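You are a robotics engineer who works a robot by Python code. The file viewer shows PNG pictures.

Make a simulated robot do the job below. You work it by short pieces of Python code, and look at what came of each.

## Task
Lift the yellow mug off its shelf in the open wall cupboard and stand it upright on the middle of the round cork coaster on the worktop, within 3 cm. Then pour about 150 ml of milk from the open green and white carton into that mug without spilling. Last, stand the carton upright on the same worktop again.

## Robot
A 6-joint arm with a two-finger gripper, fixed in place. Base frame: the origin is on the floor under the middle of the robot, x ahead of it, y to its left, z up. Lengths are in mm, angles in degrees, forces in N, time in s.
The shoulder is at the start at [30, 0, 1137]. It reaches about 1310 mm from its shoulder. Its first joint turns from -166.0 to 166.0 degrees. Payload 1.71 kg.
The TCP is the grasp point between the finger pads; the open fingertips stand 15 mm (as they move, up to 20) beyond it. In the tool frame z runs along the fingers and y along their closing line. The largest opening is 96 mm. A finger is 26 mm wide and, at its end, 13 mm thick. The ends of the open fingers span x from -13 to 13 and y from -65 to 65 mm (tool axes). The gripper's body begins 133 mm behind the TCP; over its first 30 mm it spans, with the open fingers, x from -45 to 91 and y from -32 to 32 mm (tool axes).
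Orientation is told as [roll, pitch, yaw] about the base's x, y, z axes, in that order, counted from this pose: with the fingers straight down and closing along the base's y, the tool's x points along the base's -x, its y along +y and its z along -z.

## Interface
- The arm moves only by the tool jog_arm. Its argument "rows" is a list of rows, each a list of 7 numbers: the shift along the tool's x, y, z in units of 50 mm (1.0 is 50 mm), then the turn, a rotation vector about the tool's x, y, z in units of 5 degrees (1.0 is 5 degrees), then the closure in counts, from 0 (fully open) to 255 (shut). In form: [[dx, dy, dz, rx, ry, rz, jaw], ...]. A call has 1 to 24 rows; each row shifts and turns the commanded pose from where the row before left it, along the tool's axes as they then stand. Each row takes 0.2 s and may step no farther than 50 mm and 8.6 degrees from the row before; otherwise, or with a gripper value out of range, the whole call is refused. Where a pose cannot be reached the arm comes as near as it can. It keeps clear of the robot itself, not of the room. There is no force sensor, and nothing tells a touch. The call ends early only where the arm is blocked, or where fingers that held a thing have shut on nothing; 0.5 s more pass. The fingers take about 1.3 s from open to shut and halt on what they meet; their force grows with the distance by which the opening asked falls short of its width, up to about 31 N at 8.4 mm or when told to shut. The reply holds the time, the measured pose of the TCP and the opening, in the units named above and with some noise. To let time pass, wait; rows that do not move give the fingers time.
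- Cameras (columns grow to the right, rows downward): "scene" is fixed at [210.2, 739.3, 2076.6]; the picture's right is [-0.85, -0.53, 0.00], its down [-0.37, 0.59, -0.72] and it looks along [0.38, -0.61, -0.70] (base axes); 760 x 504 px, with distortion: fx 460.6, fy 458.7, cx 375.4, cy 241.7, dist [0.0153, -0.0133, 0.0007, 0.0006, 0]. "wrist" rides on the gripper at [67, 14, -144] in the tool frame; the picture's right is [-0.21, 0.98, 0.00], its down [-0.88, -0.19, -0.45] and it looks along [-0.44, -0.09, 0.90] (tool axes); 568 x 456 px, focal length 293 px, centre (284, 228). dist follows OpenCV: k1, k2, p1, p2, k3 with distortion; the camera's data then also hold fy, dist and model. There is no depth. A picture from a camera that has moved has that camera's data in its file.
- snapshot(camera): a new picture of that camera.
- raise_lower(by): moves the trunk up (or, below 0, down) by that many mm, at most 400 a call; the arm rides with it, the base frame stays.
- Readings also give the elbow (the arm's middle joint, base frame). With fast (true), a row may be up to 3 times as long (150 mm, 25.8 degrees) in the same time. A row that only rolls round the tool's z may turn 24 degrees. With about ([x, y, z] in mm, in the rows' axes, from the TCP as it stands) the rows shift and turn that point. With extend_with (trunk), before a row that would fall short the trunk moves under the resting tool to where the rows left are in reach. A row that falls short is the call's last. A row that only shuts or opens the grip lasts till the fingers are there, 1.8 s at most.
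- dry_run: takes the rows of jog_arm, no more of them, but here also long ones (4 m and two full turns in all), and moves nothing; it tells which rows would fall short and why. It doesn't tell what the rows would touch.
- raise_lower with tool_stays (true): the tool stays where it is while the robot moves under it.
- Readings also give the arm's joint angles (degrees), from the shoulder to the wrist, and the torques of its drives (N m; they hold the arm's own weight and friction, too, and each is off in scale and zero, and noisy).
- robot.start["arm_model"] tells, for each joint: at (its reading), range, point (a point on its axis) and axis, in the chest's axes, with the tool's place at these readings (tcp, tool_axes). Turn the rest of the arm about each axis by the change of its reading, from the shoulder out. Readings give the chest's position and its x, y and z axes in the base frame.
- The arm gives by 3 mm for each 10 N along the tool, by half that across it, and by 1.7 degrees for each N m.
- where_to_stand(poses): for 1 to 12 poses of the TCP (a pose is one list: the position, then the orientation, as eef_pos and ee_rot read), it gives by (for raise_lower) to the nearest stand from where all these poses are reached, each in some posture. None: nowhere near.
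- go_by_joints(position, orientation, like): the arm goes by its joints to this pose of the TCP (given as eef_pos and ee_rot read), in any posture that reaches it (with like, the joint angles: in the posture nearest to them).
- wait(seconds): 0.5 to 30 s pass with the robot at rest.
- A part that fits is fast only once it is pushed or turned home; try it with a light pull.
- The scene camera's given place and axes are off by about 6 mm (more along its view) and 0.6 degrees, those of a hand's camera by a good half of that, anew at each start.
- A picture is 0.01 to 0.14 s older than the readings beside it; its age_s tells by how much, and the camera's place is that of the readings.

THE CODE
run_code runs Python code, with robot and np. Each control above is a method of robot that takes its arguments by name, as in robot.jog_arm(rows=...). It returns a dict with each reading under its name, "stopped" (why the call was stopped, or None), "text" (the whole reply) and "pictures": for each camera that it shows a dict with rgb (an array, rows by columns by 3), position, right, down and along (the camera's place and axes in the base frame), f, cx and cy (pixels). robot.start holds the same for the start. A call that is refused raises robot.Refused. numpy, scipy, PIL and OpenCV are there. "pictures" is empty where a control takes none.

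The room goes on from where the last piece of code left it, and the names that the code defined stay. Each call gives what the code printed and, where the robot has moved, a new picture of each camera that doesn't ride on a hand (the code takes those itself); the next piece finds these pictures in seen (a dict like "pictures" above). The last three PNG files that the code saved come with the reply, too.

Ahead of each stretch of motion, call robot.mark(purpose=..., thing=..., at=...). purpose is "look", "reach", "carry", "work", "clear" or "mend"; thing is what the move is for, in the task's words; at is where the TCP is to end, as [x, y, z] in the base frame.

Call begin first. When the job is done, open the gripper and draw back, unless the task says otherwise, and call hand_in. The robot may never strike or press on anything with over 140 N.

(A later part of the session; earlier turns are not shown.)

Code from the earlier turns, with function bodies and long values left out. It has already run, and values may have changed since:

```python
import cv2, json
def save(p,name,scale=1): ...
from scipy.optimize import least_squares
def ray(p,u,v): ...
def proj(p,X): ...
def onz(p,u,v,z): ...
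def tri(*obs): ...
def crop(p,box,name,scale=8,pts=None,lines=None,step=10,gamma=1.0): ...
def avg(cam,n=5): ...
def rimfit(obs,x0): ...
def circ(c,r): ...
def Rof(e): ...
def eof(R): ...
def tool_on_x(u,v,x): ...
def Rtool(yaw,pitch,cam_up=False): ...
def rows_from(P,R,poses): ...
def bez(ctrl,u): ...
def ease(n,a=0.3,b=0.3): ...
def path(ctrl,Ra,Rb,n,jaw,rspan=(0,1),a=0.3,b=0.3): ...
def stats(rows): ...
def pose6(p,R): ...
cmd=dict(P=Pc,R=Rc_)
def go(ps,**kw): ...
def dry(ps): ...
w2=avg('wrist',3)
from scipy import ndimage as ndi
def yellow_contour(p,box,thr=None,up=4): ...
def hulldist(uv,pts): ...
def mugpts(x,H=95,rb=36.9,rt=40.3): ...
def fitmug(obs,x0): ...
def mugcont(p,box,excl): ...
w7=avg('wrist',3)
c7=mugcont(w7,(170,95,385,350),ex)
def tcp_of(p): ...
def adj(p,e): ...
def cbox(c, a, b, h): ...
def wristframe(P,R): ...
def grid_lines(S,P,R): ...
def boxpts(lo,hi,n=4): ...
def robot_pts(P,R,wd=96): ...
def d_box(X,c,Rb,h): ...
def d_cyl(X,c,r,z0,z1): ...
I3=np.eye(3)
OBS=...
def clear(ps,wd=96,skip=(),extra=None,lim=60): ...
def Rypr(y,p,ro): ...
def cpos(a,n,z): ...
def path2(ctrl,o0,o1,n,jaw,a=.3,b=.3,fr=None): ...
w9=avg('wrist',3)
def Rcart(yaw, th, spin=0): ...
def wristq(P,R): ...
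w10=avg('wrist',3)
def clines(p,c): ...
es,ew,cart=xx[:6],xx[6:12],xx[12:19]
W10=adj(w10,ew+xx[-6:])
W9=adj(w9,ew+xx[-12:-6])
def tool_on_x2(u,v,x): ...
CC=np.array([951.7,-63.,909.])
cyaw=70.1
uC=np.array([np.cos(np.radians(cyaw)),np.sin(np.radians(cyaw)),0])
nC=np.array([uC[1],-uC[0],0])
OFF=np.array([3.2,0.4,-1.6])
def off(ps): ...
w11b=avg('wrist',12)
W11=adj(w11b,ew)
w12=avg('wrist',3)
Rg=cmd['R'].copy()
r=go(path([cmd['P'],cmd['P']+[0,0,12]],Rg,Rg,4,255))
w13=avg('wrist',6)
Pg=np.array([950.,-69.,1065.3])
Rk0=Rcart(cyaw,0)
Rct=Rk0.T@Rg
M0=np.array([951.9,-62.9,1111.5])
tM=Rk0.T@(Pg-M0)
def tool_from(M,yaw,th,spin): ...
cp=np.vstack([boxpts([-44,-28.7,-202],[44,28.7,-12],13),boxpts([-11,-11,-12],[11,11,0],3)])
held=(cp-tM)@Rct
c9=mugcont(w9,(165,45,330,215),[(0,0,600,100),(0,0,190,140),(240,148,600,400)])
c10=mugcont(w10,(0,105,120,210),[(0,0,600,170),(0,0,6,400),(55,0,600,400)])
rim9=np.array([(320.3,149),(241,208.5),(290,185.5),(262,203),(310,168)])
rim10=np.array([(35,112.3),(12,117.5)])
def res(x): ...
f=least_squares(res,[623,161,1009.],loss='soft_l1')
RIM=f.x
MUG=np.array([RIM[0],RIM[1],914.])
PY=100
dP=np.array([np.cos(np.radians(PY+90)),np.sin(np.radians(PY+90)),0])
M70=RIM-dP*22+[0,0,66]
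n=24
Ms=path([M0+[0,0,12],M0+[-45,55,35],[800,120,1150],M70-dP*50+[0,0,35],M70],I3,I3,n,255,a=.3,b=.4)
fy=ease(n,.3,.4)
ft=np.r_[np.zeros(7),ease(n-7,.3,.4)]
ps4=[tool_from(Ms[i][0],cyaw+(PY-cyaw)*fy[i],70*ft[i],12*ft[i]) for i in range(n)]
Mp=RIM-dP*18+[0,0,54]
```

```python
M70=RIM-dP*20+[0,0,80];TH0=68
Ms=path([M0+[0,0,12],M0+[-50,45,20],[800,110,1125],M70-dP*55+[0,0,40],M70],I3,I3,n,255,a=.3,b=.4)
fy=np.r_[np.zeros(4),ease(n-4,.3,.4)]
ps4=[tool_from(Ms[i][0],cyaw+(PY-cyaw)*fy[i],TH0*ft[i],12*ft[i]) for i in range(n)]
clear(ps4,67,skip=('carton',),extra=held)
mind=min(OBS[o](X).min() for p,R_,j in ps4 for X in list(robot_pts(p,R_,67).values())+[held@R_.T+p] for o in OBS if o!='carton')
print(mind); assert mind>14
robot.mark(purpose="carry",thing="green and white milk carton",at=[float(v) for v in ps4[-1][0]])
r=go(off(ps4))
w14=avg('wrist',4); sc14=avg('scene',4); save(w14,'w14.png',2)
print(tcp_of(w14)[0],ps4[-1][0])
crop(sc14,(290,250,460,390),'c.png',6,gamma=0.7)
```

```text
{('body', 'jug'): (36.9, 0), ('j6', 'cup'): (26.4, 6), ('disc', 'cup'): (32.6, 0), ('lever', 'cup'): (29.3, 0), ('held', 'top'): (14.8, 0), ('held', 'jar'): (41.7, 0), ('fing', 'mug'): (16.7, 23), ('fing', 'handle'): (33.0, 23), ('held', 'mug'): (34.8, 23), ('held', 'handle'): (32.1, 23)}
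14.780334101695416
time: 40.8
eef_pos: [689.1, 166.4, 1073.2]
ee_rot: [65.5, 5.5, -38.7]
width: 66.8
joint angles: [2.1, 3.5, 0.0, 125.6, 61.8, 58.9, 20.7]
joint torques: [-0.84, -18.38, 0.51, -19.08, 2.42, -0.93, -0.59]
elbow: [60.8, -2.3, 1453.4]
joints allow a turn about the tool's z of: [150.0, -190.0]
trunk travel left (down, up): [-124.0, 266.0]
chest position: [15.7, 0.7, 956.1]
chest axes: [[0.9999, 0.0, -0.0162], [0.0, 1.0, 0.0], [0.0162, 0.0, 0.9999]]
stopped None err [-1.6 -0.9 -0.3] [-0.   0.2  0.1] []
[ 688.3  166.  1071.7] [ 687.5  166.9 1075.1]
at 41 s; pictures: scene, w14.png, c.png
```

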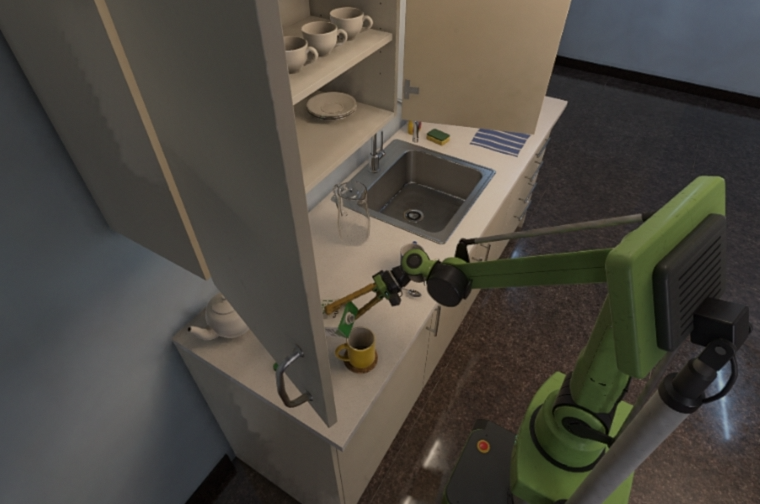

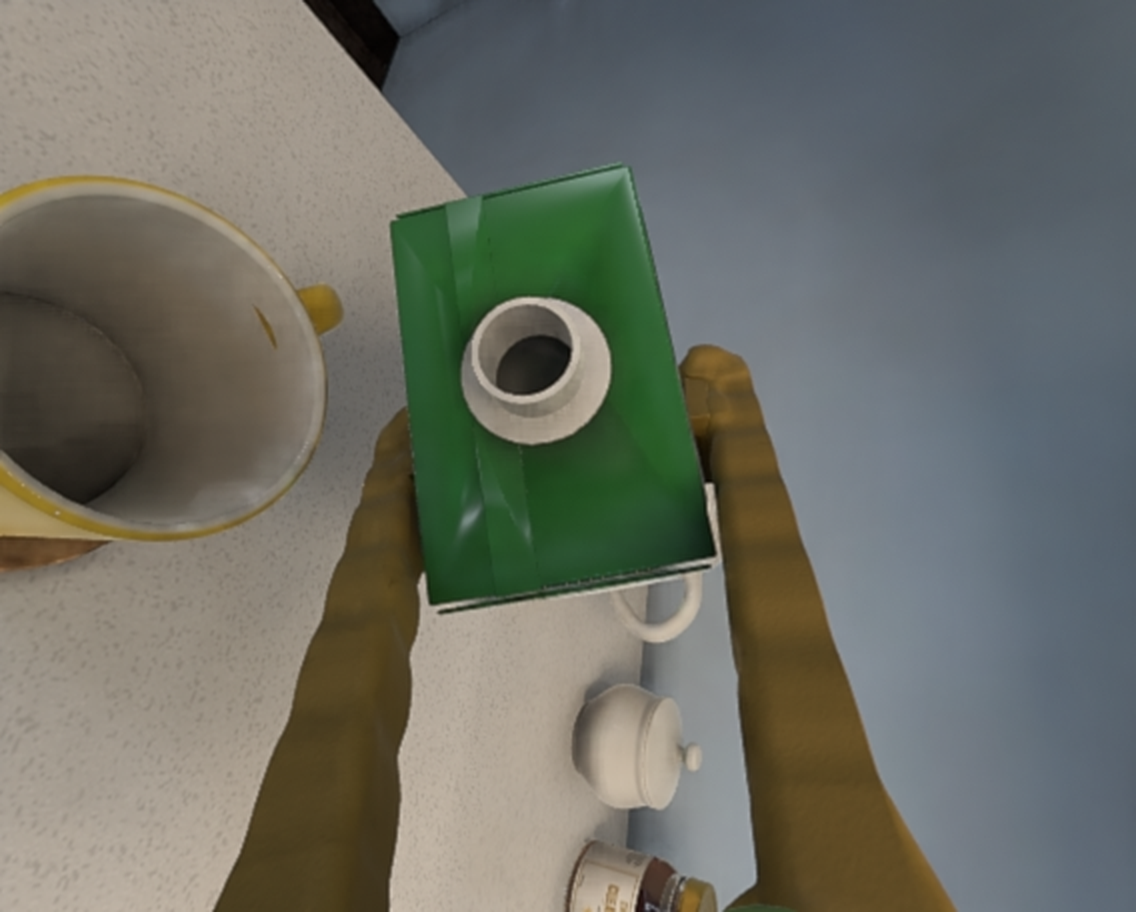

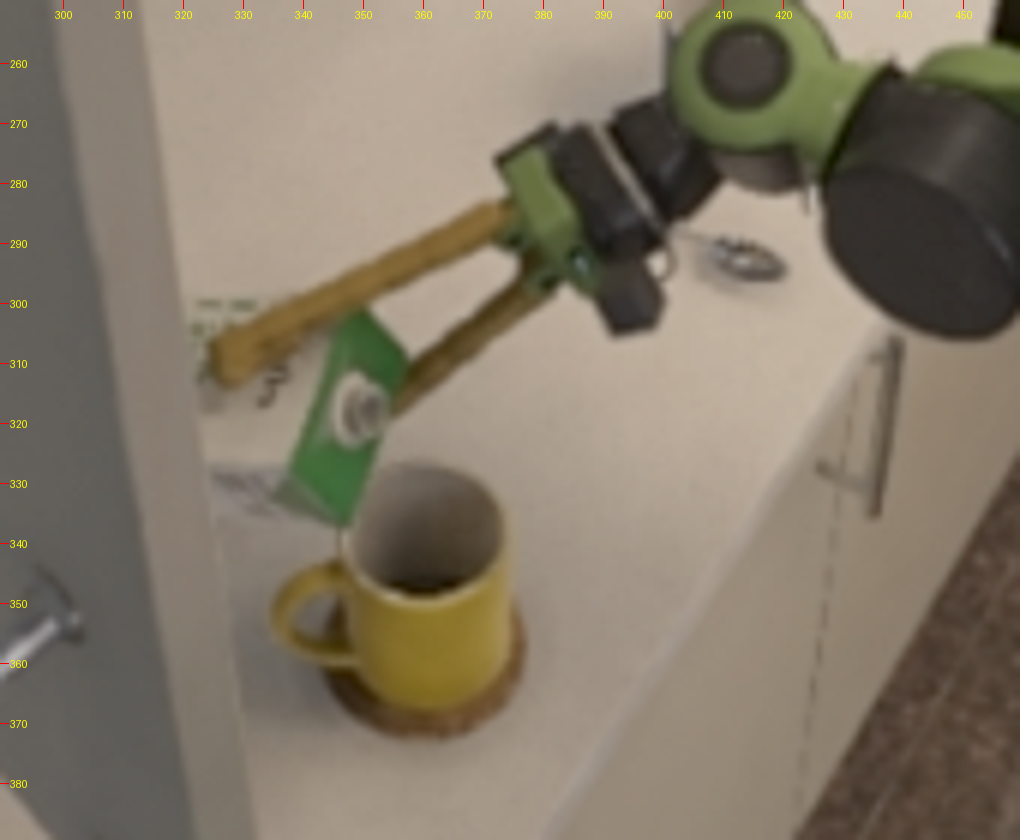

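```python
W14=adj(w14,ew)
crop(w14,(0,75,190,295),'a.png',5.5,gamma=0.7,lines=[proj(W14,circ(RIM,40))])
crop(w14,(0,75,190,295),'b.png',5.5,gamma=0.7)
```

```text
at 41 s; pictures: a.png, b.png
```

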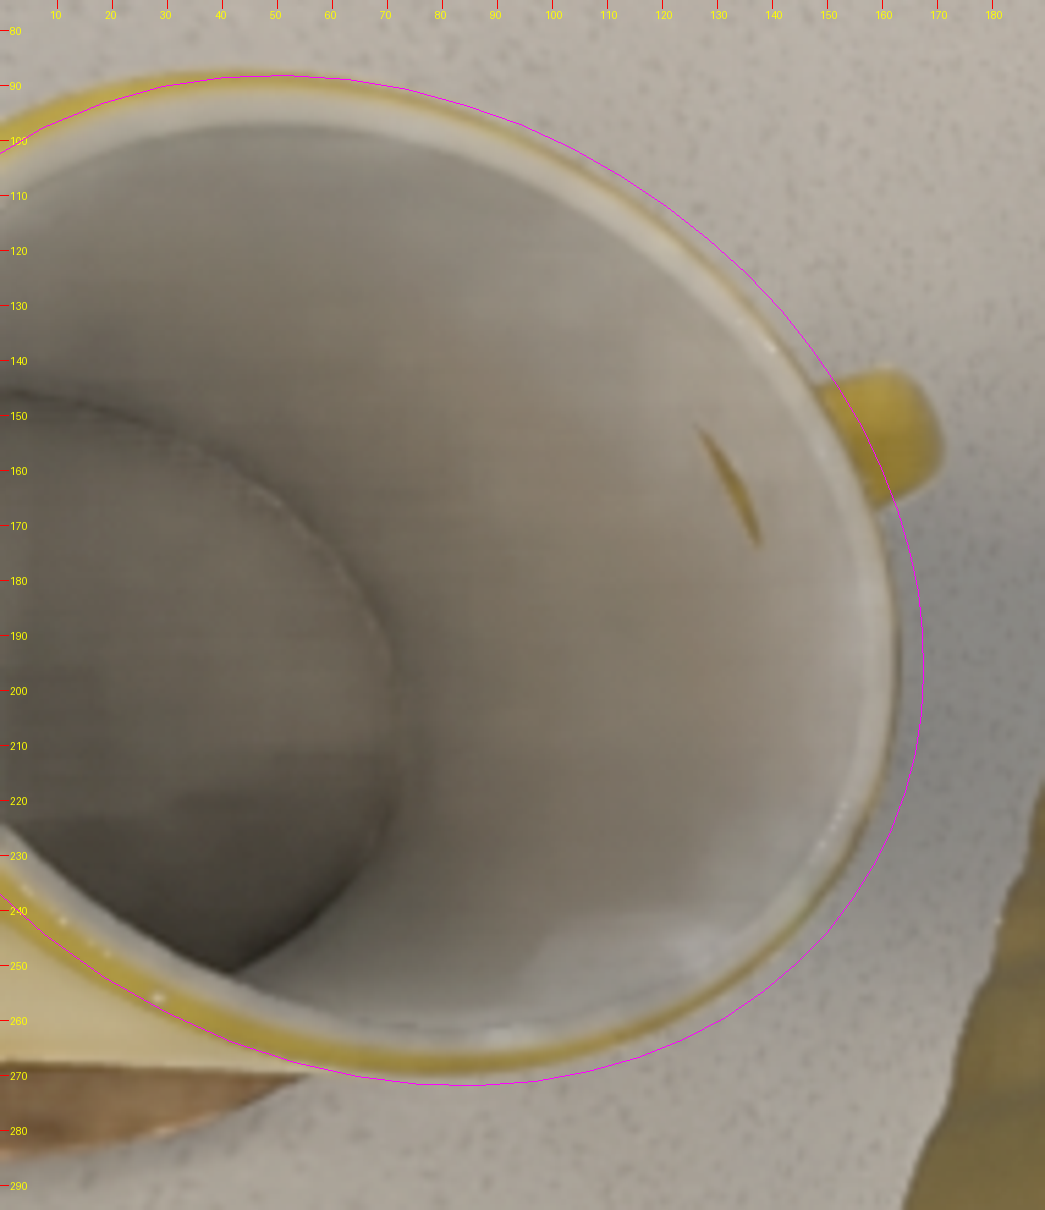

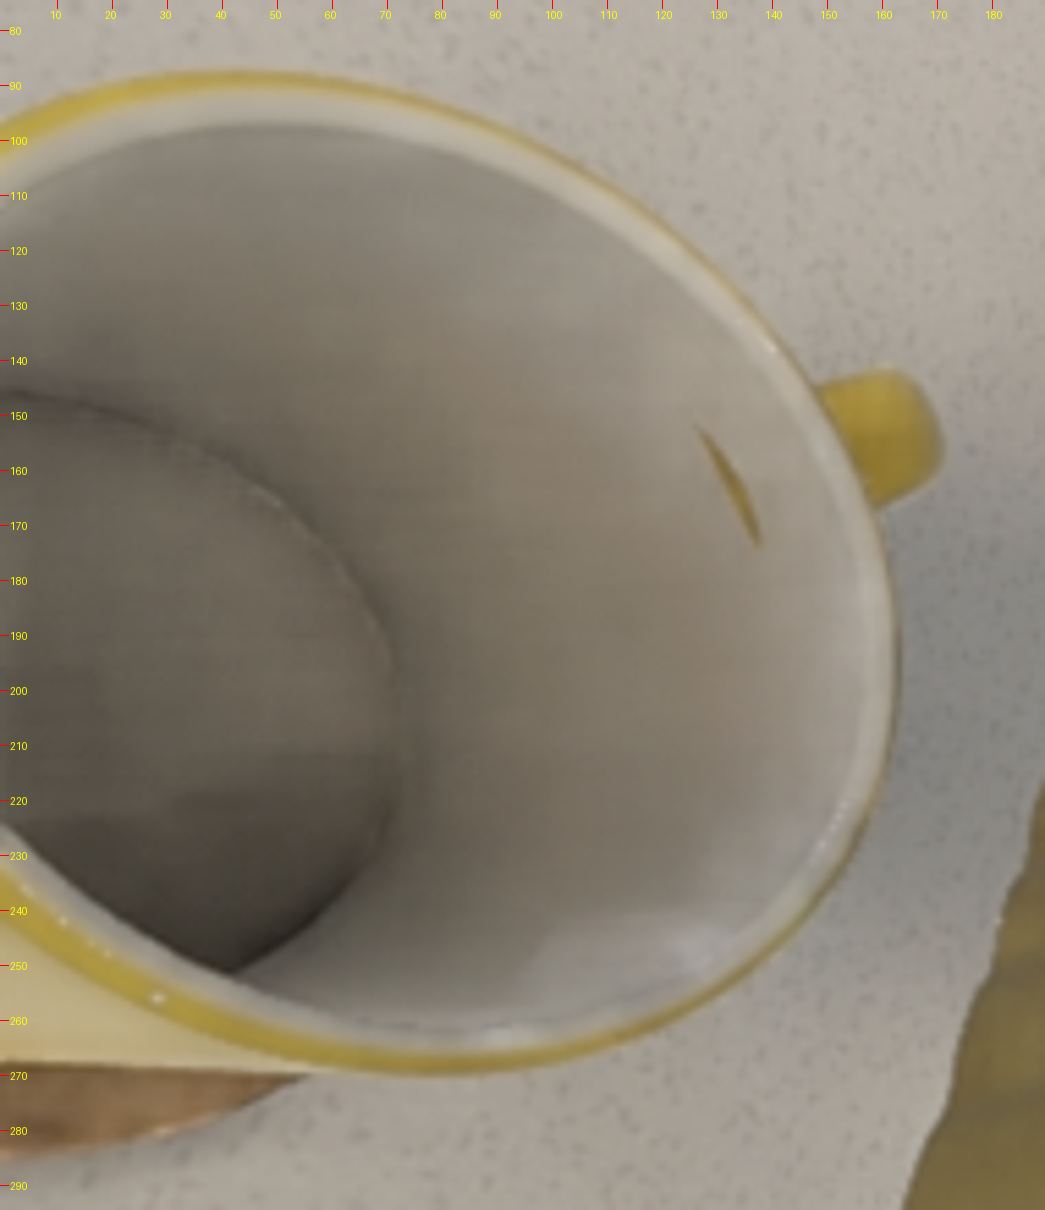

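```python
np.set_printoptions(precision=2,suppress=True)
t=np.linspace(0,2*np.pi,180)
ro=np.array([(0,96),(20,89.3),(43,86.8),(70,89.8),(100,101.5),(130,123),(147,144),(160,172),(163.5,195),(159,223),(140,247.5),(110,265),(78,270),(40,265),(10,249.5)])
ri=np.array([(0,111.5),(20,101),(48,97),(80,101),(100,110.5),(120,124.5),(156.5,195),(120,252),(80,260.5),(41,251.5),(20,240.5),(0,224)])
fo=np.array([(0,145.3),(20,148.7),(40,157.5),(57,171.5),(69,189),(72.3,203),(71.5,219),(65,233.5),(55,243.5),(42,251.3)])
def res(x):
    c=x[:3]
    return np.r_[hulldist(proj(W14,circ(c-[0,0,1],40)),ro),hulldist(proj(W14,circ(c-[0,0,0.5],x[3])),ri),hulldist(proj(W14,circ(c-[0,0,x[4]],x[5])),fo)]
f=least_squares(res,[*RIM,36.5,88,33]);print(f.x,np.std(f.fun))
RIM2=f.x[:3];RI,DEP,RF=f.x[3:]
def rad(h): return RF+(RI-RF)*h/DEP
def vol(h): return np.pi*h*(RF**2+RF*rad(h)+rad(h)**2)/3/1000
hh=np.linspace(0,DEP,200)
def h_of(V): return float(np.interp(V,vol(hh),hh))
print('capacity',vol(DEP),'h150',h_of(150))
# neck mouth as seen
P14,R14=tcp_of(w14);Mnow=P14-R14@Rct.T@tM;print('mouth',Mnow,proj(W14,Mnow))
S14=adj(sc14,es)
crop(w14,(0,75,320,295),'a.png',3.5,gamma=0.7,step=20,lines=[proj(W14,circ(RIM2-[0,0,DEP-h_of(V)],rad(h_of(V)))) for V in (0,50,100,150)],pts=proj(W14,Mnow))
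crop(sc14,(335,305,385,365),'b.png',16,gamma=0.6,lines=[proj(S14,circ(RIM2-[0,0,DEP-h],rad(h))) for h in (0,h_of(150),DEP)],pts=proj(S14,Mnow))
```

```text
[ 622.34  162.11 1009.68   35.81   88.89   34.36] 0.641208087565846
capacity 343.7765661991166 h150 39.69245668464791
mouth [ 644.48  164.32 1087.75] [[258.57 175.3 ]]
at 41 s; pictures: a.png, b.png
```

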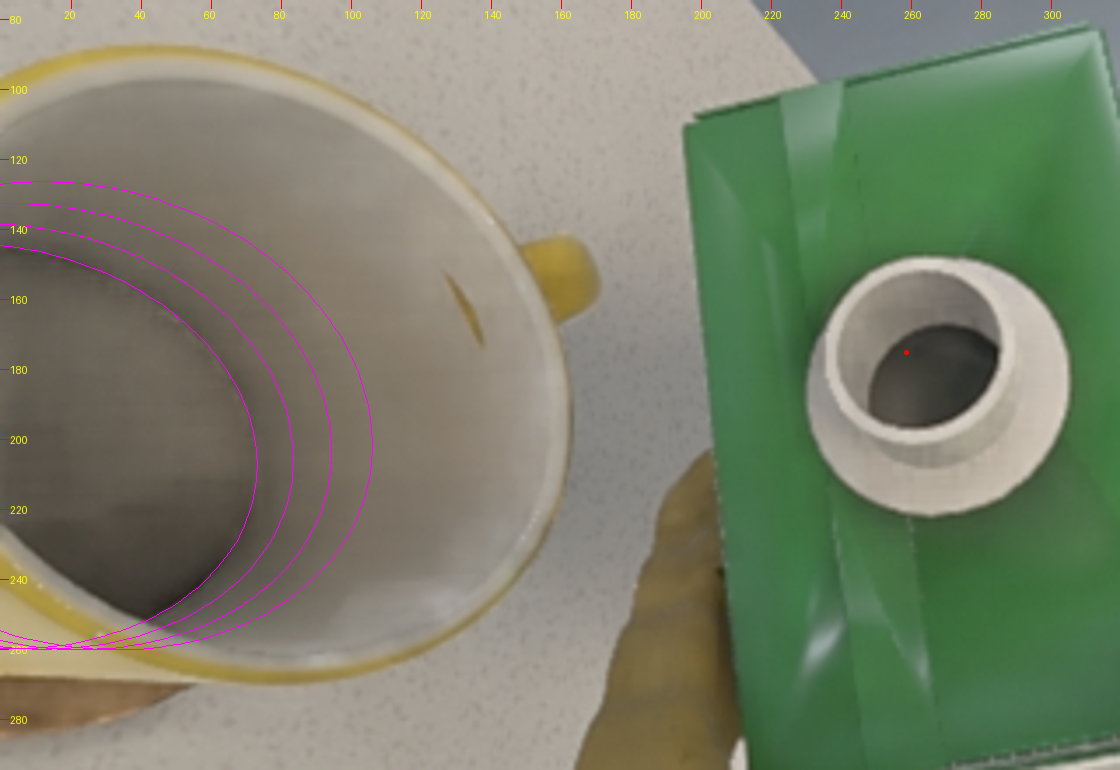

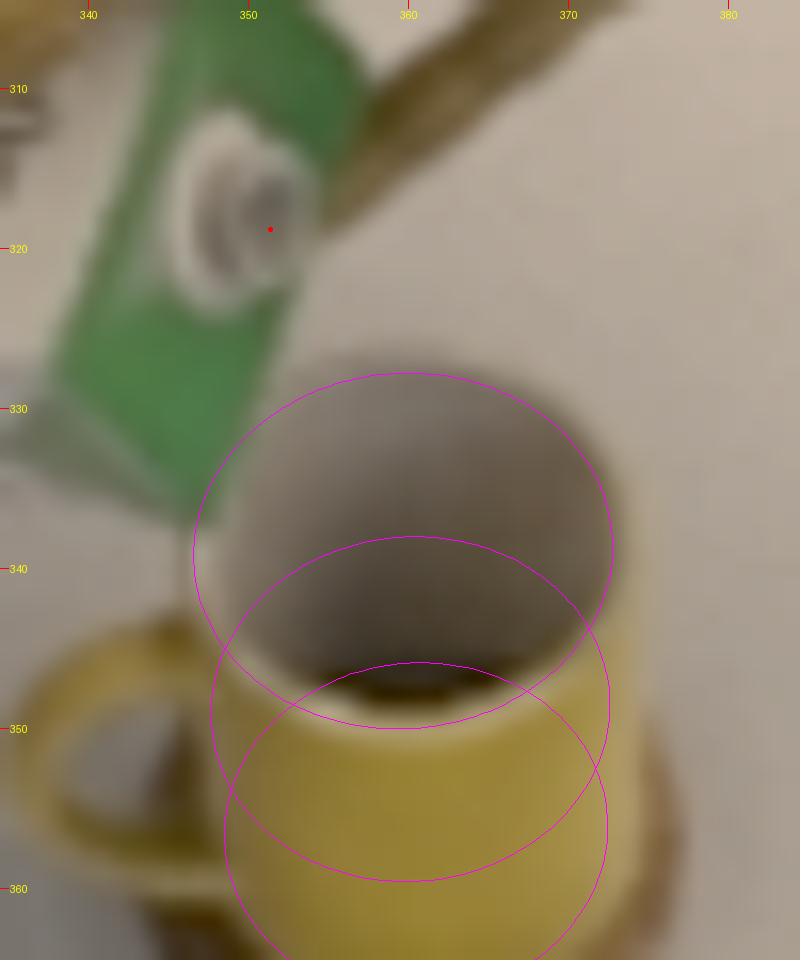

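```python
def sidefit(p,c,x0):
    Wp=adj(p,ew);out=[]
    for u,v in c:
        o,r_=ray(Wp,u,v);s_=((np.array(x0[:2])-o[:2])@r_[:2])/(r_[:2]@r_[:2]);X=o+s_*r_
        d=X[:2]-x0[:2];out.append((X[2],np.linalg.norm(d)*np.sign(r_[0]*d[1]-r_[1]*d[0])))
    out=np.array(out);res=[]
    for sg in (1,-1):
        m=(out[:,1]*sg>34)&(out[:,1]*sg<44)&(out[:,0]>x0[2]+12)&(out[:,0]<x0[2]+88)
        k=np.polyfit(out[m,0]-x0[2],out[m,1]*sg,1);res.append((np.polyval(k,0),np.polyval(k,94)))
    return np.mean(res,0),np.array(res).ravel()
print(sidefit(w2,yellow_contour(w2,(225,120,360,280),thr=0.42)[::4],np.array([873.3,-52.1,1378])))
print(sidefit(w7,c7,np.array([614.5,162,968])))
print(sidefit(w9,yellow_contour(w9,(165,45,330,215),thr=0.45)[::4],np.array([623.5,162,915.5])))
# floor edge by dark ridge
g=cv2.GaussianBlur(w14['rgb'].astype(np.float32).mean(2),(0,0),0.9)
fpts=[]
for a in np.radians(np.arange(-40,125,4)):
    rr=np.linspace(31,38,57);uv=proj(W14,np.stack([RIM2[0]+rr*np.cos(a),RIM2[1]+rr*np.sin(a),RIM2[2]-DEP+0*rr],1))
    if uv[:,0].min()<1 or uv[:,1].max()>252: continue
    pr=ndi.map_coordinates(g,[uv[:,1],uv[:,0]],order=1);d2=ndi.gaussian_filter1d(pr,5,order=2,mode='nearest')
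    fpts.append(uv[8+np.argmax(d2[8:-8])])
fpts=np.array(fpts)
for dep in (86,88,90):
    f=least_squares(lambda x:hulldist(proj(W14,circ([x[0],x[1],RIM2[2]-dep],x[2])),fpts),[*RIM2[:2],34],loss='soft_l1');print(dep,f.x,np.std(f.fun))
crop(w14,(0,130,100,270),'a.png',7,gamma=0.7,pts=fpts)
```

```text
(array([37.85, 40.1 ]), array([37.84, 40.07, 37.87, 40.13]))
(array([36.71, 38.8 ]), array([37.76, 40.54, 35.65, 37.05]))
(array([38.28, 38.19]), array([37.49, 37.64, 39.07, 38.73]))
86 [623.17 162.89  32.54] 1.0836582278455213
88 [623.65 163.39  32.83] 1.0836582281393659
90 [624.13 163.88  33.12] 1.0836582279318734
at 41 s; pictures: a.png
```

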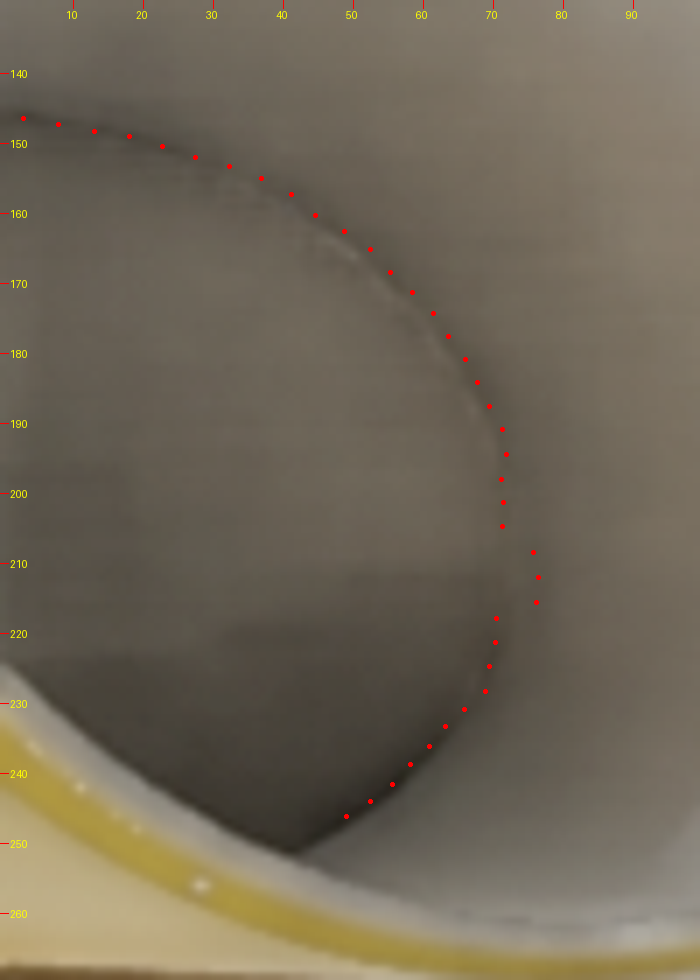

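```python
RF=33.6;DEP=87.3;hh=np.linspace(0,DEP,200);print(h_of(150))
OFF0=OFF.copy();OFF=np.array([2.4,1.2,1.0])
Ma=M70+OFF0-OFF
Mp=RIM2-dP*16+[0,0,57]
ps5=[tool_from(Ma+(Mp+[0,0,2]-Ma)*e,PY,TH0+(81-TH0)*e,12) for e in ease(7,.3,.5)]
clear(ps5,67,skip=('carton',),extra=held)
robot.mark(purpose="work",thing="pour milk from the carton into the yellow mug",at=[float(v) for v in tool_from(Mp,PY,93,12)[0]])
r=go(off(ps5))
w15=avg('wrist',4); sc15=avg('scene',4)
def mouth(p):
    P,R=tcp_of(p);Rk=R@Rct.T;return P-Rk@tM,np.degrees(np.arccos(Rk[2,2]))
print(mouth(w15),Mp)
def lv_lines(p,Vs=(0,50,100,150)): 
    Wp=adj(p,ew);return [proj(Wp,circ(RIM2-[0,0,DEP-h_of(V)],rad(h_of(V)))) for V in Vs]+[proj(Wp,circ(RIM2-[0,0,1],40))]
crop(w15,(0,60,380,330),'a.png',3,gamma=0.7,step=20,lines=lv_lines(w15))
crop(w15,(225,140,305,225),'b.png',8,gamma=0.5)
```

```text
41.01177243933253
{('fing', 'mug'): (6.0, 6), ('fing', 'handle'): (27.7, 6), ('held', 'mug'): (20.1, 6), ('held', 'handle'): (24.5, 6)}
time: 42.4
eef_pos: [683.7, 169.7, 1063.6]
ee_rot: [75.0, -3.3, -39.0]
width: 66.8
joint angles: [2.3, 5.2, 0.0, 133.3, 72.2, 53.7, 6.7]
joint torques: [0.06, -17.36, 0.64, -17.35, 2.45, -0.78, -0.49]
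elbow: [73.9, -2.2, 1453.9]
joints allow a turn about the tool's z of: [160.0, -180.0]
trunk travel left (down, up): [-124.0, 266.0]
chest position: [15.4, 0.7, 956.1]
chest axes: [[0.9999, 0.0, -0.0157], [0.0, 1.0, 0.0], [0.0157, 0.0, 0.9999]]
stopped None err [-3.05  1.74 -0.45] [-0.33  0.21 -0.39] []
(array([ 637.58,  164.98, 1068.54]), np.float64(80.82766465459872)) [ 638.09  164.88 1066.68]
at 44 s; pictures: scene, a.png, b.png
```

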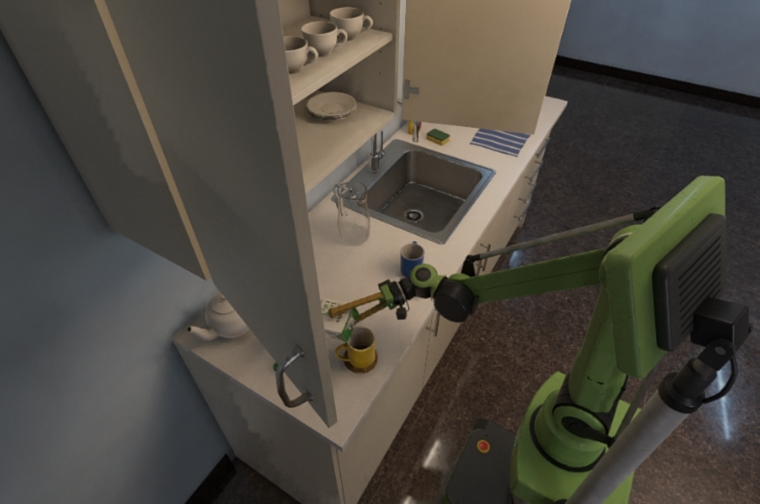

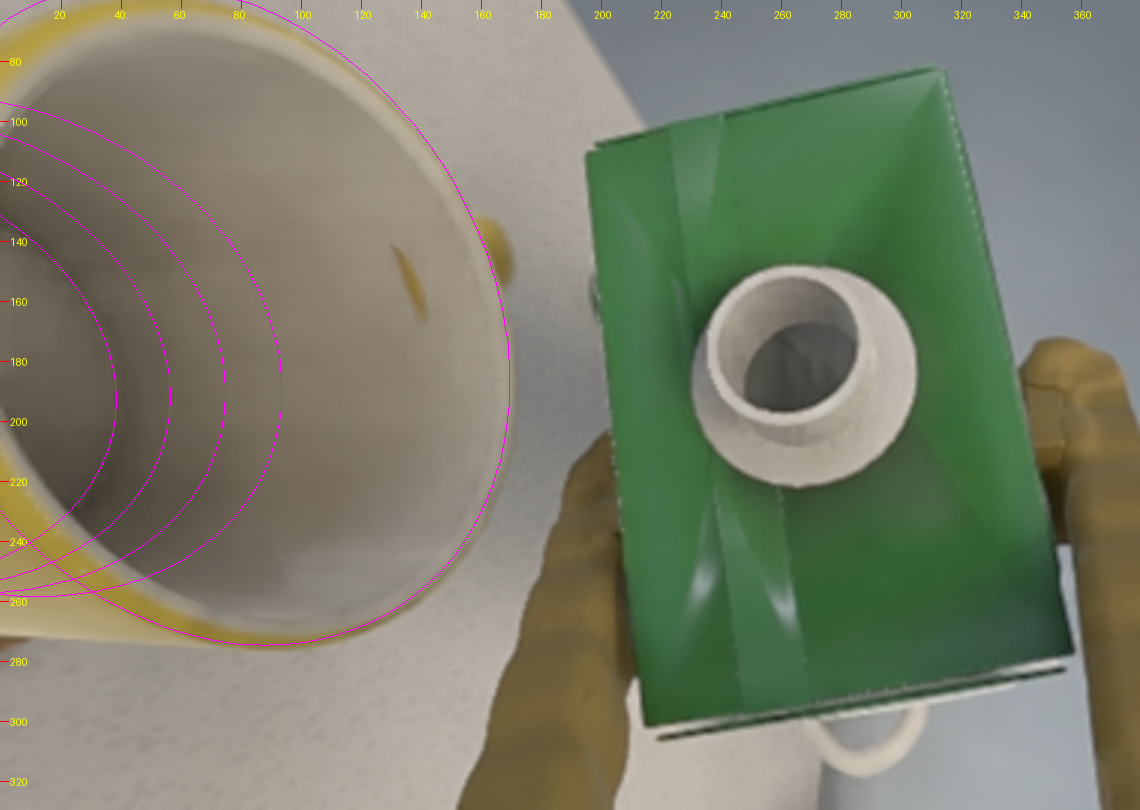

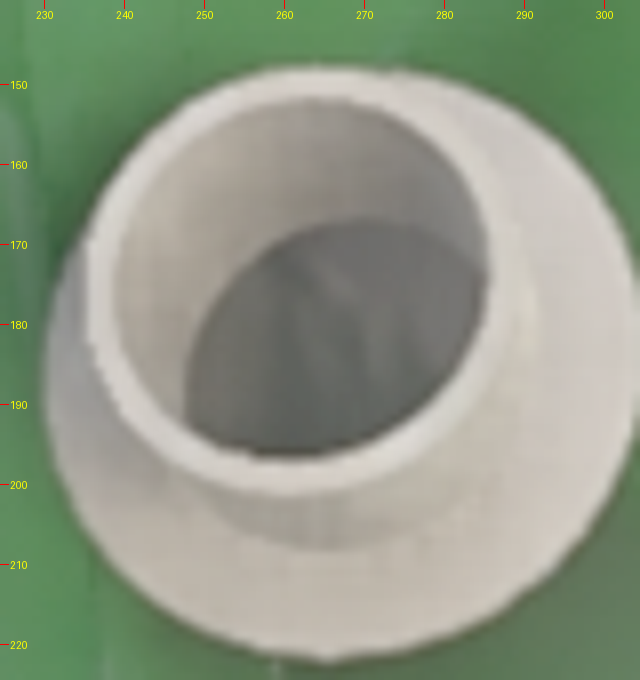

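```python
st=dict(th=81.,M=Mp+[0,0,2])
def tilt(th,n,M=None,a=.3,b=.4):
    M=st['M'] if M is None else np.array(M)
    ps=[tool_from(st['M']+(M-st['M'])*e,PY,st['th']+(th-st['th'])*e,12) for e in ease(n,a,b)]
    r=go(off(ps));st['th']=th;st['M']=M;return r
def snap(cam='wrist'): return robot.snapshot(camera=cam)['pictures'][cam]
r=tilt(89,5,Mp)
pa=snap();pb=snap()
print(mouth(pb))
crop(pa,(0,40,320,300),'a.png',3,gamma=0.8,step=20,lines=lv_lines(pa))
crop(pb,(0,40,320,300),'b.png',3,gamma=0.8,step=20)
```

```text
time: 45.7
eef_pos: [685.1, 168.0, 1068.3]
ee_rot: [81.6, -8.7, -39.2]
width: 66.8
joint angles: [2.5, 7.2, 0.0, 137.2, 80.3, 52.3, -3.5]
joint torques: [0.28, -18.21, 0.28, -16.48, 2.38, -0.59, -0.47]
elbow: [92.5, -3.3, 1454.1]
joints allow a turn about the tool's z of: [170.0, -170.0]
trunk travel left (down, up): [-124.0, 266.0]
chest position: [15.6, 0.8, 956.1]
chest axes: [[0.9999, 0.0, -0.0161], [0.0, 1.0, -0.0001], [0.0161, 0.0001, 0.9999]]
stopped None err [-1.99 -0.02 -0.19] [-0.01 -0.24  0.08] []
(array([ 637.71,  165.2 , 1067.27]), np.float64(89.21411402020914))
at 47 s; pictures: scene, a.png, b.png
```

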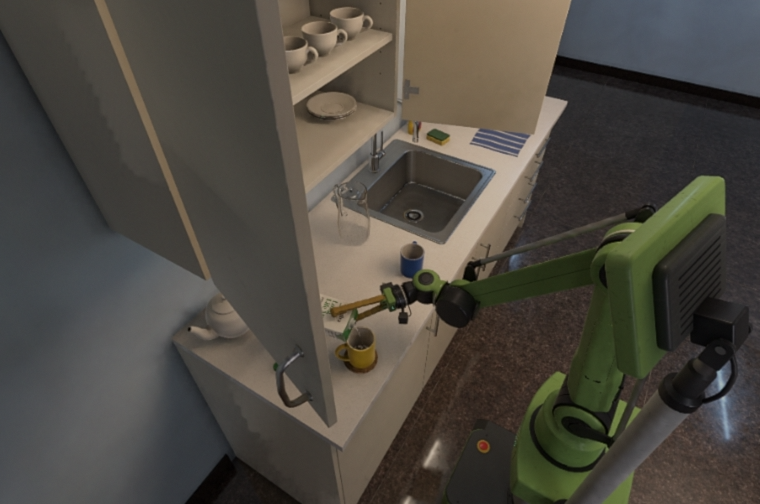

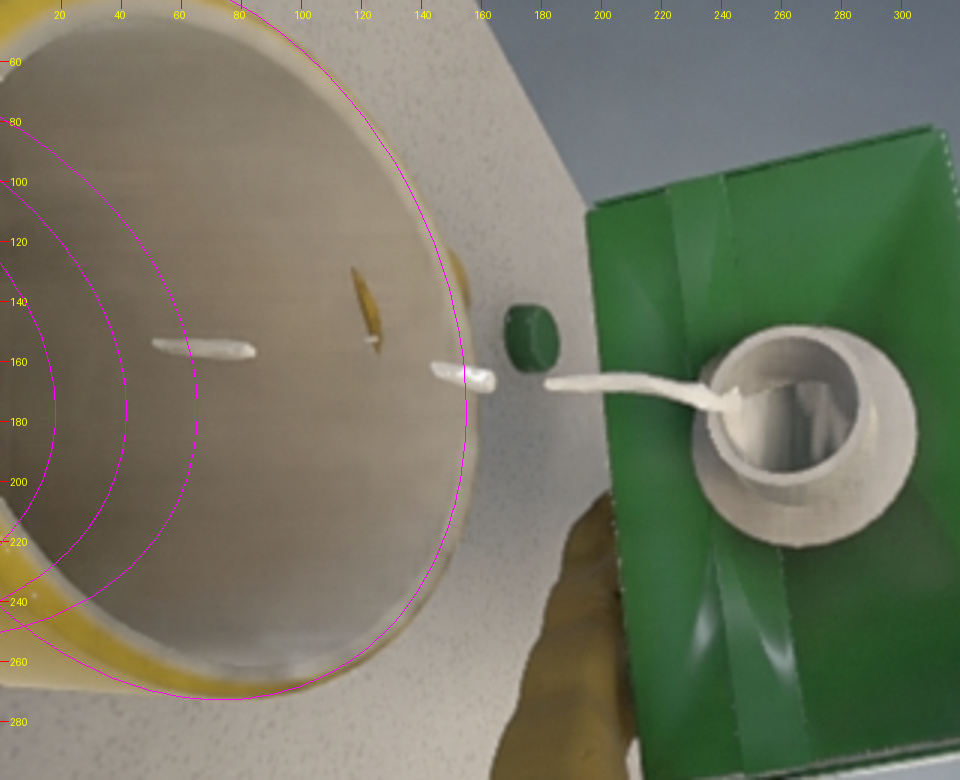

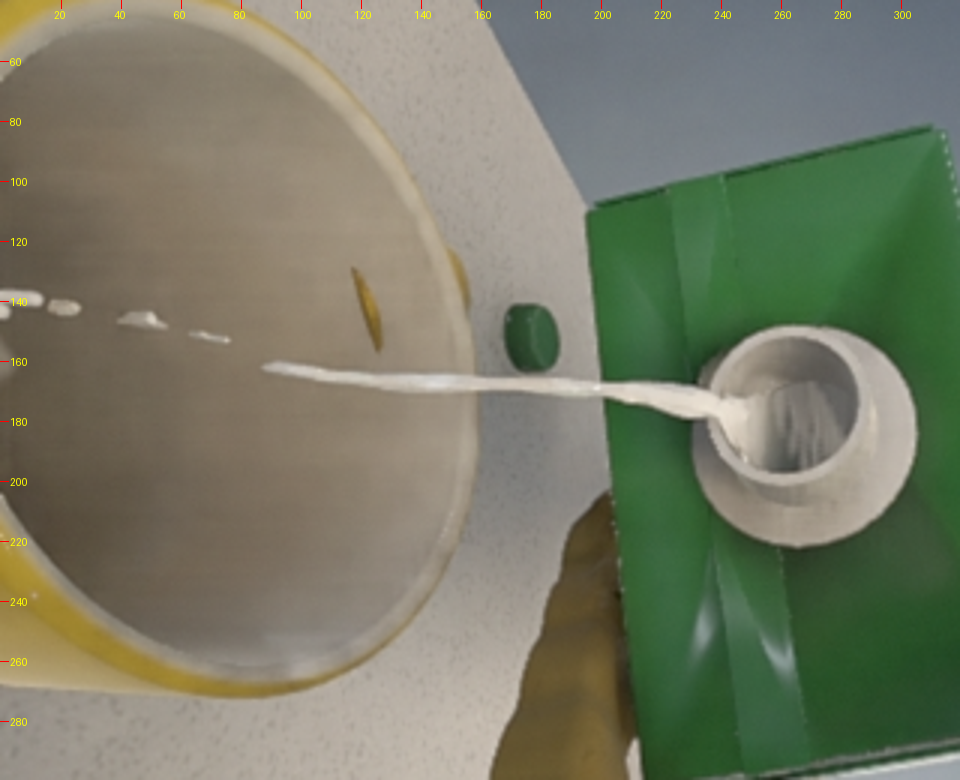

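```python
def sc_lines(p,Vs=(0,50,100,150)):
    S=adj(p,es);return [proj(S,circ(RIM2-[0,0,DEP-h_of(V)],rad(h_of(V))))[128:175]+[0.6,-0.3] for V in Vs]
s_prev=seen['scene']
r=tilt(92,3,Mp-[0,0,2])
pa=snap();pb=snap();sb=snap('scene')
print(mouth(pb))
crop(pa,(0,40,320,300),'a.png',3,gamma=0.8,step=20,lines=lv_lines(pa))
crop(pb,(0,40,320,300),'b.png',3,gamma=0.8,step=20)
crop(sb,(335,310,385,375),'c.png',14,gamma=0.7,lines=sc_lines(sb))
```

```text
time: 51.9
eef_pos: [684.1, 168.6, 1069.2]
ee_rot: [83.9, -10.5, -39.7]
width: 66.8
joint angles: [2.6, 8.0, 0.0, 138.7, 83.1, 51.9, -7.0]
joint torques: [-0.36, -18.14, 0.44, -16.18, 2.33, -0.37, -0.44]
elbow: [98.1, -4.6, 1451.9]
joints allow a turn about the tool's z of: [170.0, -160.0]
trunk travel left (down, up): [-124.0, 266.0]
chest position: [15.3, 0.8, 956.1]
chest axes: [[0.9999, 0.0, -0.0157], [0.0, 1.0, -0.0001], [0.0157, 0.0001, 0.9999]]
stopped None err [-2.88  0.6   0.3 ] [ 0.08 -0.11 -0.04] []
(array([ 637.58,  165.25, 1065.72]), np.float64(92.06495453540138))
at 54 s; pictures: scene, a.png, b.png, c.png
```

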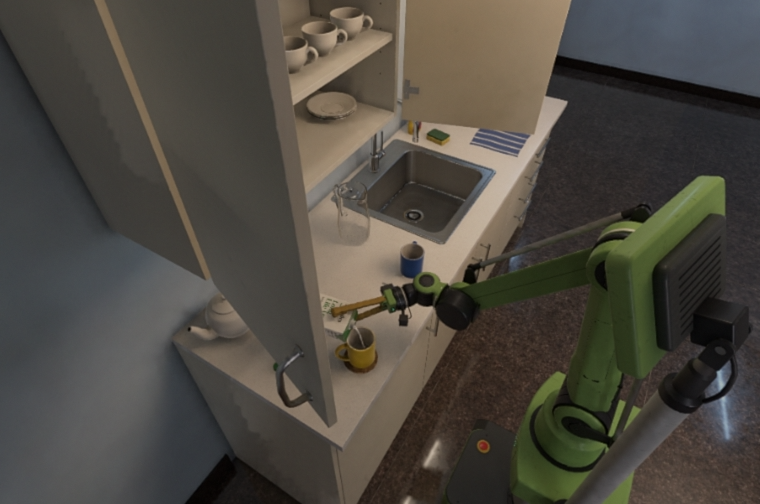

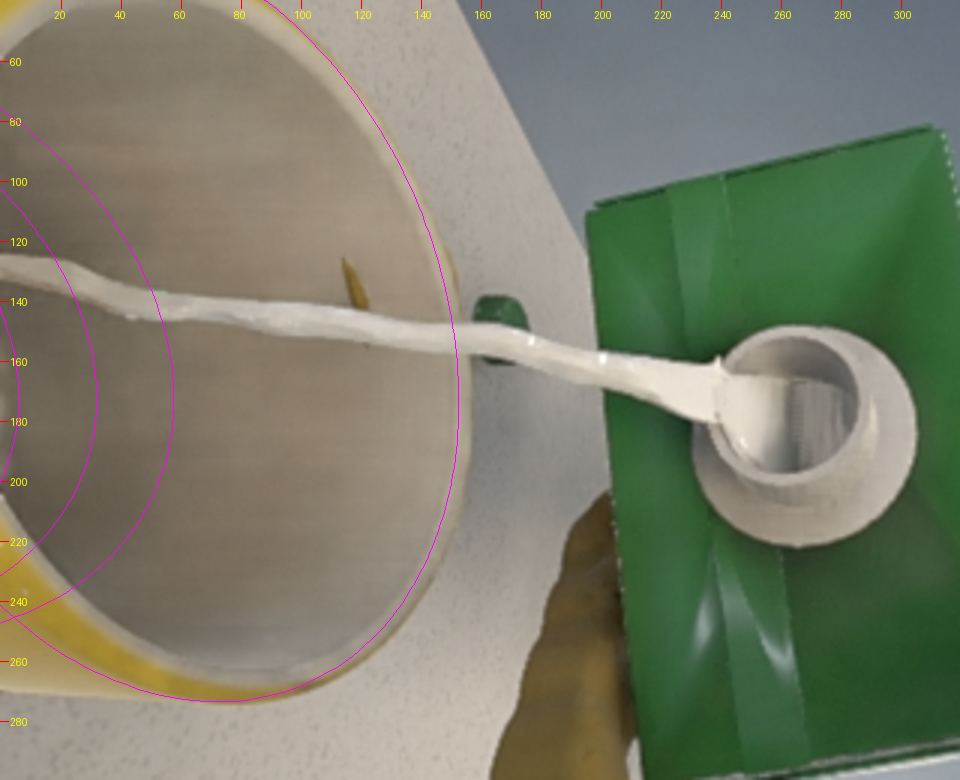

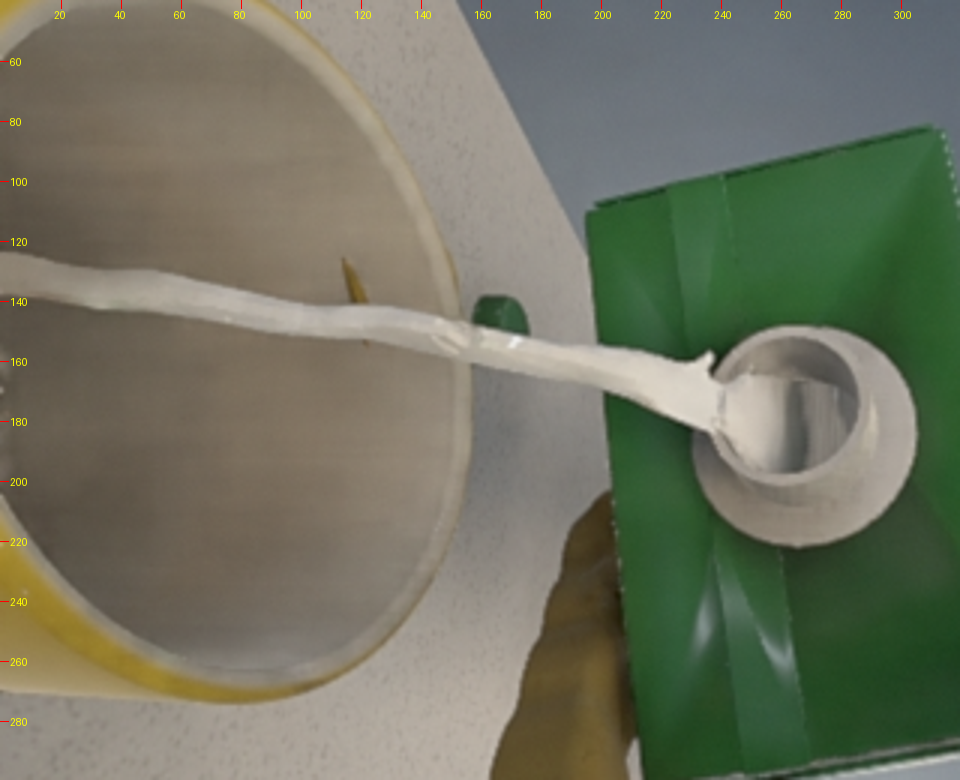

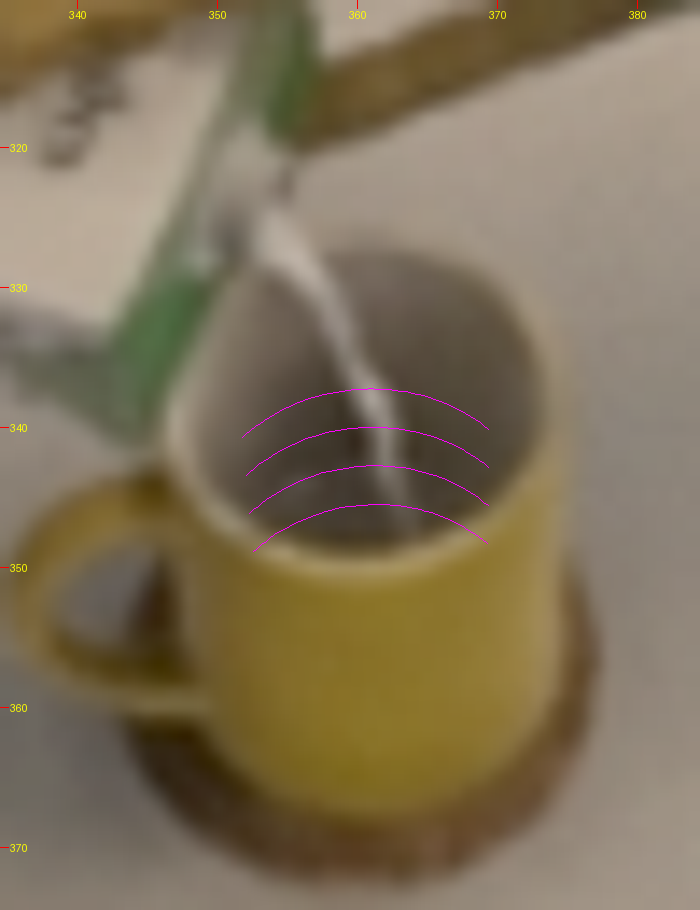

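```python
pc=snap()
crop(pc,(0,40,320,300),'a.png',3,gamma=0.8,step=20)
crop(pc,(0,70,110,260),'b.png',5,gamma=0.8,step=10,lines=lv_lines(pc,(50,75,100,125,150)))
```

```text
at 58 s; pictures: a.png, b.png
```

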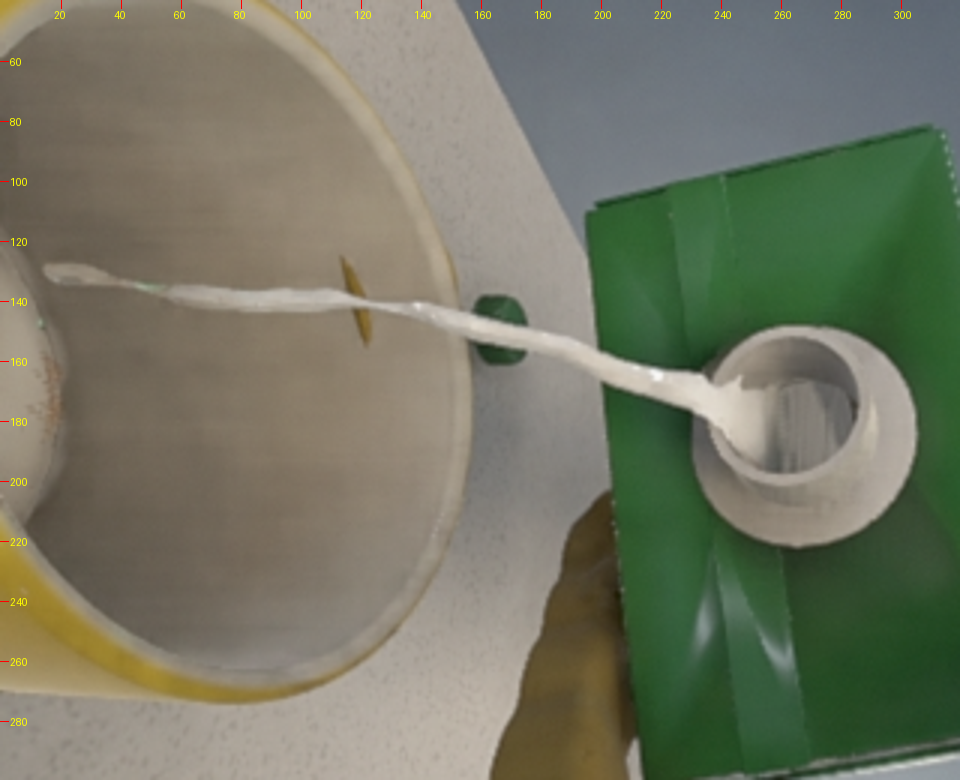

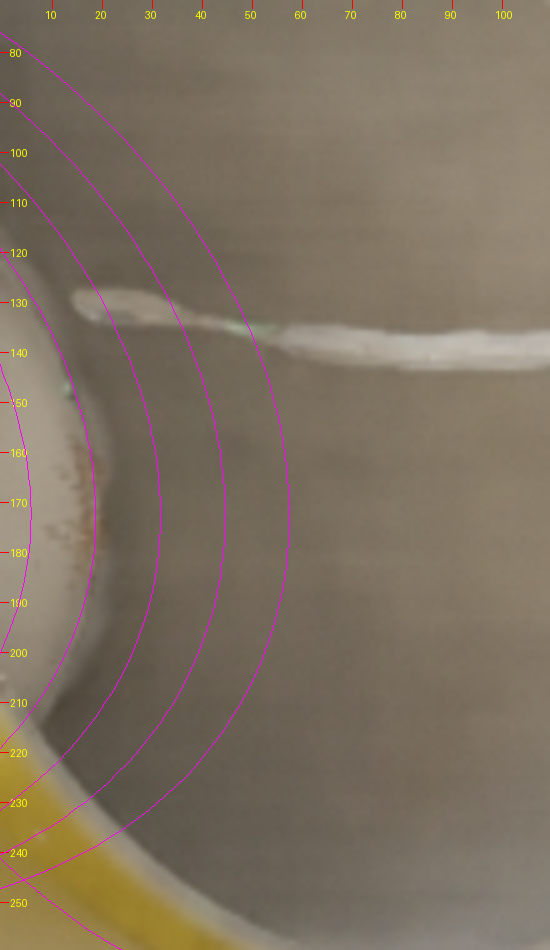

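```python
Vs=np.arange(50,215,1.0);Hs=np.interp(Vs,vol(hh),hh)
def level(p,vr=(156,205),ang=(-20,110)):
    Wp=adj(p,ew);a=np.radians(np.arange(ang[0],ang[1],2.5))
    X=np.stack([RIM2[0]+rad(Hs)[:,None]*np.cos(a),RIM2[1]+rad(Hs)[:,None]*np.sin(a),(RIM2[2]-DEP+Hs)[:,None]+0*a],2)-Wp['position']
    zc=X@Wp['along'];u=p['cx']+p['f']*(X@Wp['right'])/zc;v=p['cy']+p['f']*(X@Wp['down'])/zc
    m=(v[90]>vr[0])&(v[90]<vr[1])
    g=np.log(p['rgb'].astype(np.float32).mean(2)+1)
    pr=np.median(ndi.map_coordinates(g,[v[:,m],u[:,m]],order=1,mode='nearest'),1)
    d=ndi.gaussian_filter1d(pr,3,order=1,mode='nearest');i=np.argmin(d)
    return float(Vs[i]),float(d[i])
print('test',level(pc))
r=tilt(93.7,2)
hist=[];pics=[]
try:
    for k in range(22):
        p=snap();V,q=level(p);hist.append((V,round(q,3)));pics.append(p)
        if k>=2 and V>=148 and hist[-2][0]>=138: break
finally:
    r=tilt(79,4,Mp+[0,0,6],a=.2,b=.5)
print(hist)
pd=snap()
crop(pics[-1],(0,40,320,300),'a.png',3,gamma=0.8,step=20,lines=lv_lines(pics[-1],(150,)))
crop(pd,(0,40,320,300),'b.png',3,gamma=0.8,step=20,lines=lv_lines(pd,(150,)))
print(level(pd,(150,225)))
```

```text
test (80.0, -0.027633437886834145)
time: 62.6
eef_pos: [684.2, 167.2, 1072.4]
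ee_rot: [84.9, -11.4, -39.9]
width: 66.8
joint angles: [2.6, 8.3, 0.0, 139.2, 84.3, 51.8, -8.8]
joint torques: [0.08, -18.13, 0.65, -15.21, 2.28, -0.34, -0.47]
elbow: [100.7, -2.1, 1450.8]
joints allow a turn about the tool's z of: [180.0, -160.0]
trunk travel left (down, up): [-124.0, 266.0]
chest position: [15.4, 0.7, 956.2]
chest axes: [[0.9999, 0.0, -0.0159], [0.0, 1.0, 0.0], [0.0159, 0.0, 0.9999]]
stopped None err [-2.67 -0.78  2.13] [-0.04  0.24 -0.05] []
time: 75.0
eef_pos: [683.5, 168.4, 1066.7]
ee_rot: [74.2, -2.0, -38.9]
width: 66.8
joint angles: [2.3, 4.7, 0.0, 132.3, 71.1, 54.2, 8.5]
joint torques: [-0.68, -16.59, 0.64, -16.57, 2.1, -0.64, -0.53]
elbow: [72.0, -2.5, 1452.7]
joints allow a turn about the tool's z of: [160.0, -180.0]
trunk travel left (down, up): [-124.0, 266.0]
chest position: [15.4, 0.8, 956.1]
chest axes: [[0.9999, 0.0, -0.0158], [0.0, 1.0, -0.0001], [0.0158, 0.0001, 0.9999]]
stopped None err [-3.03  0.48  0.25] [ 0.2  -0.25 -0.32] []
[(102.0, -0.039), (95.0, -0.032), (102.0, -0.051), (104.0, -0.063), (111.0, -0.031), (110.0, -0.04), (115.0, -0.068), (119.0, -0.034), (121.0, -0.061), (120.0, -0.064), (123.0, -0.068), (126.0, -0.063), (126.0, -0.043), (128.0, -0.048), (129.0, -0.043), (130.0, -0.061), (131.0, -0.062), (130.0, -0.026), (130.0, -0.027), (134.0, -0.033), (140.0, -0.032), (140.0, -0.046)]
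(151.0, -0.019209593534469604)
at 76 s; pictures: scene, a.png, b.png
```

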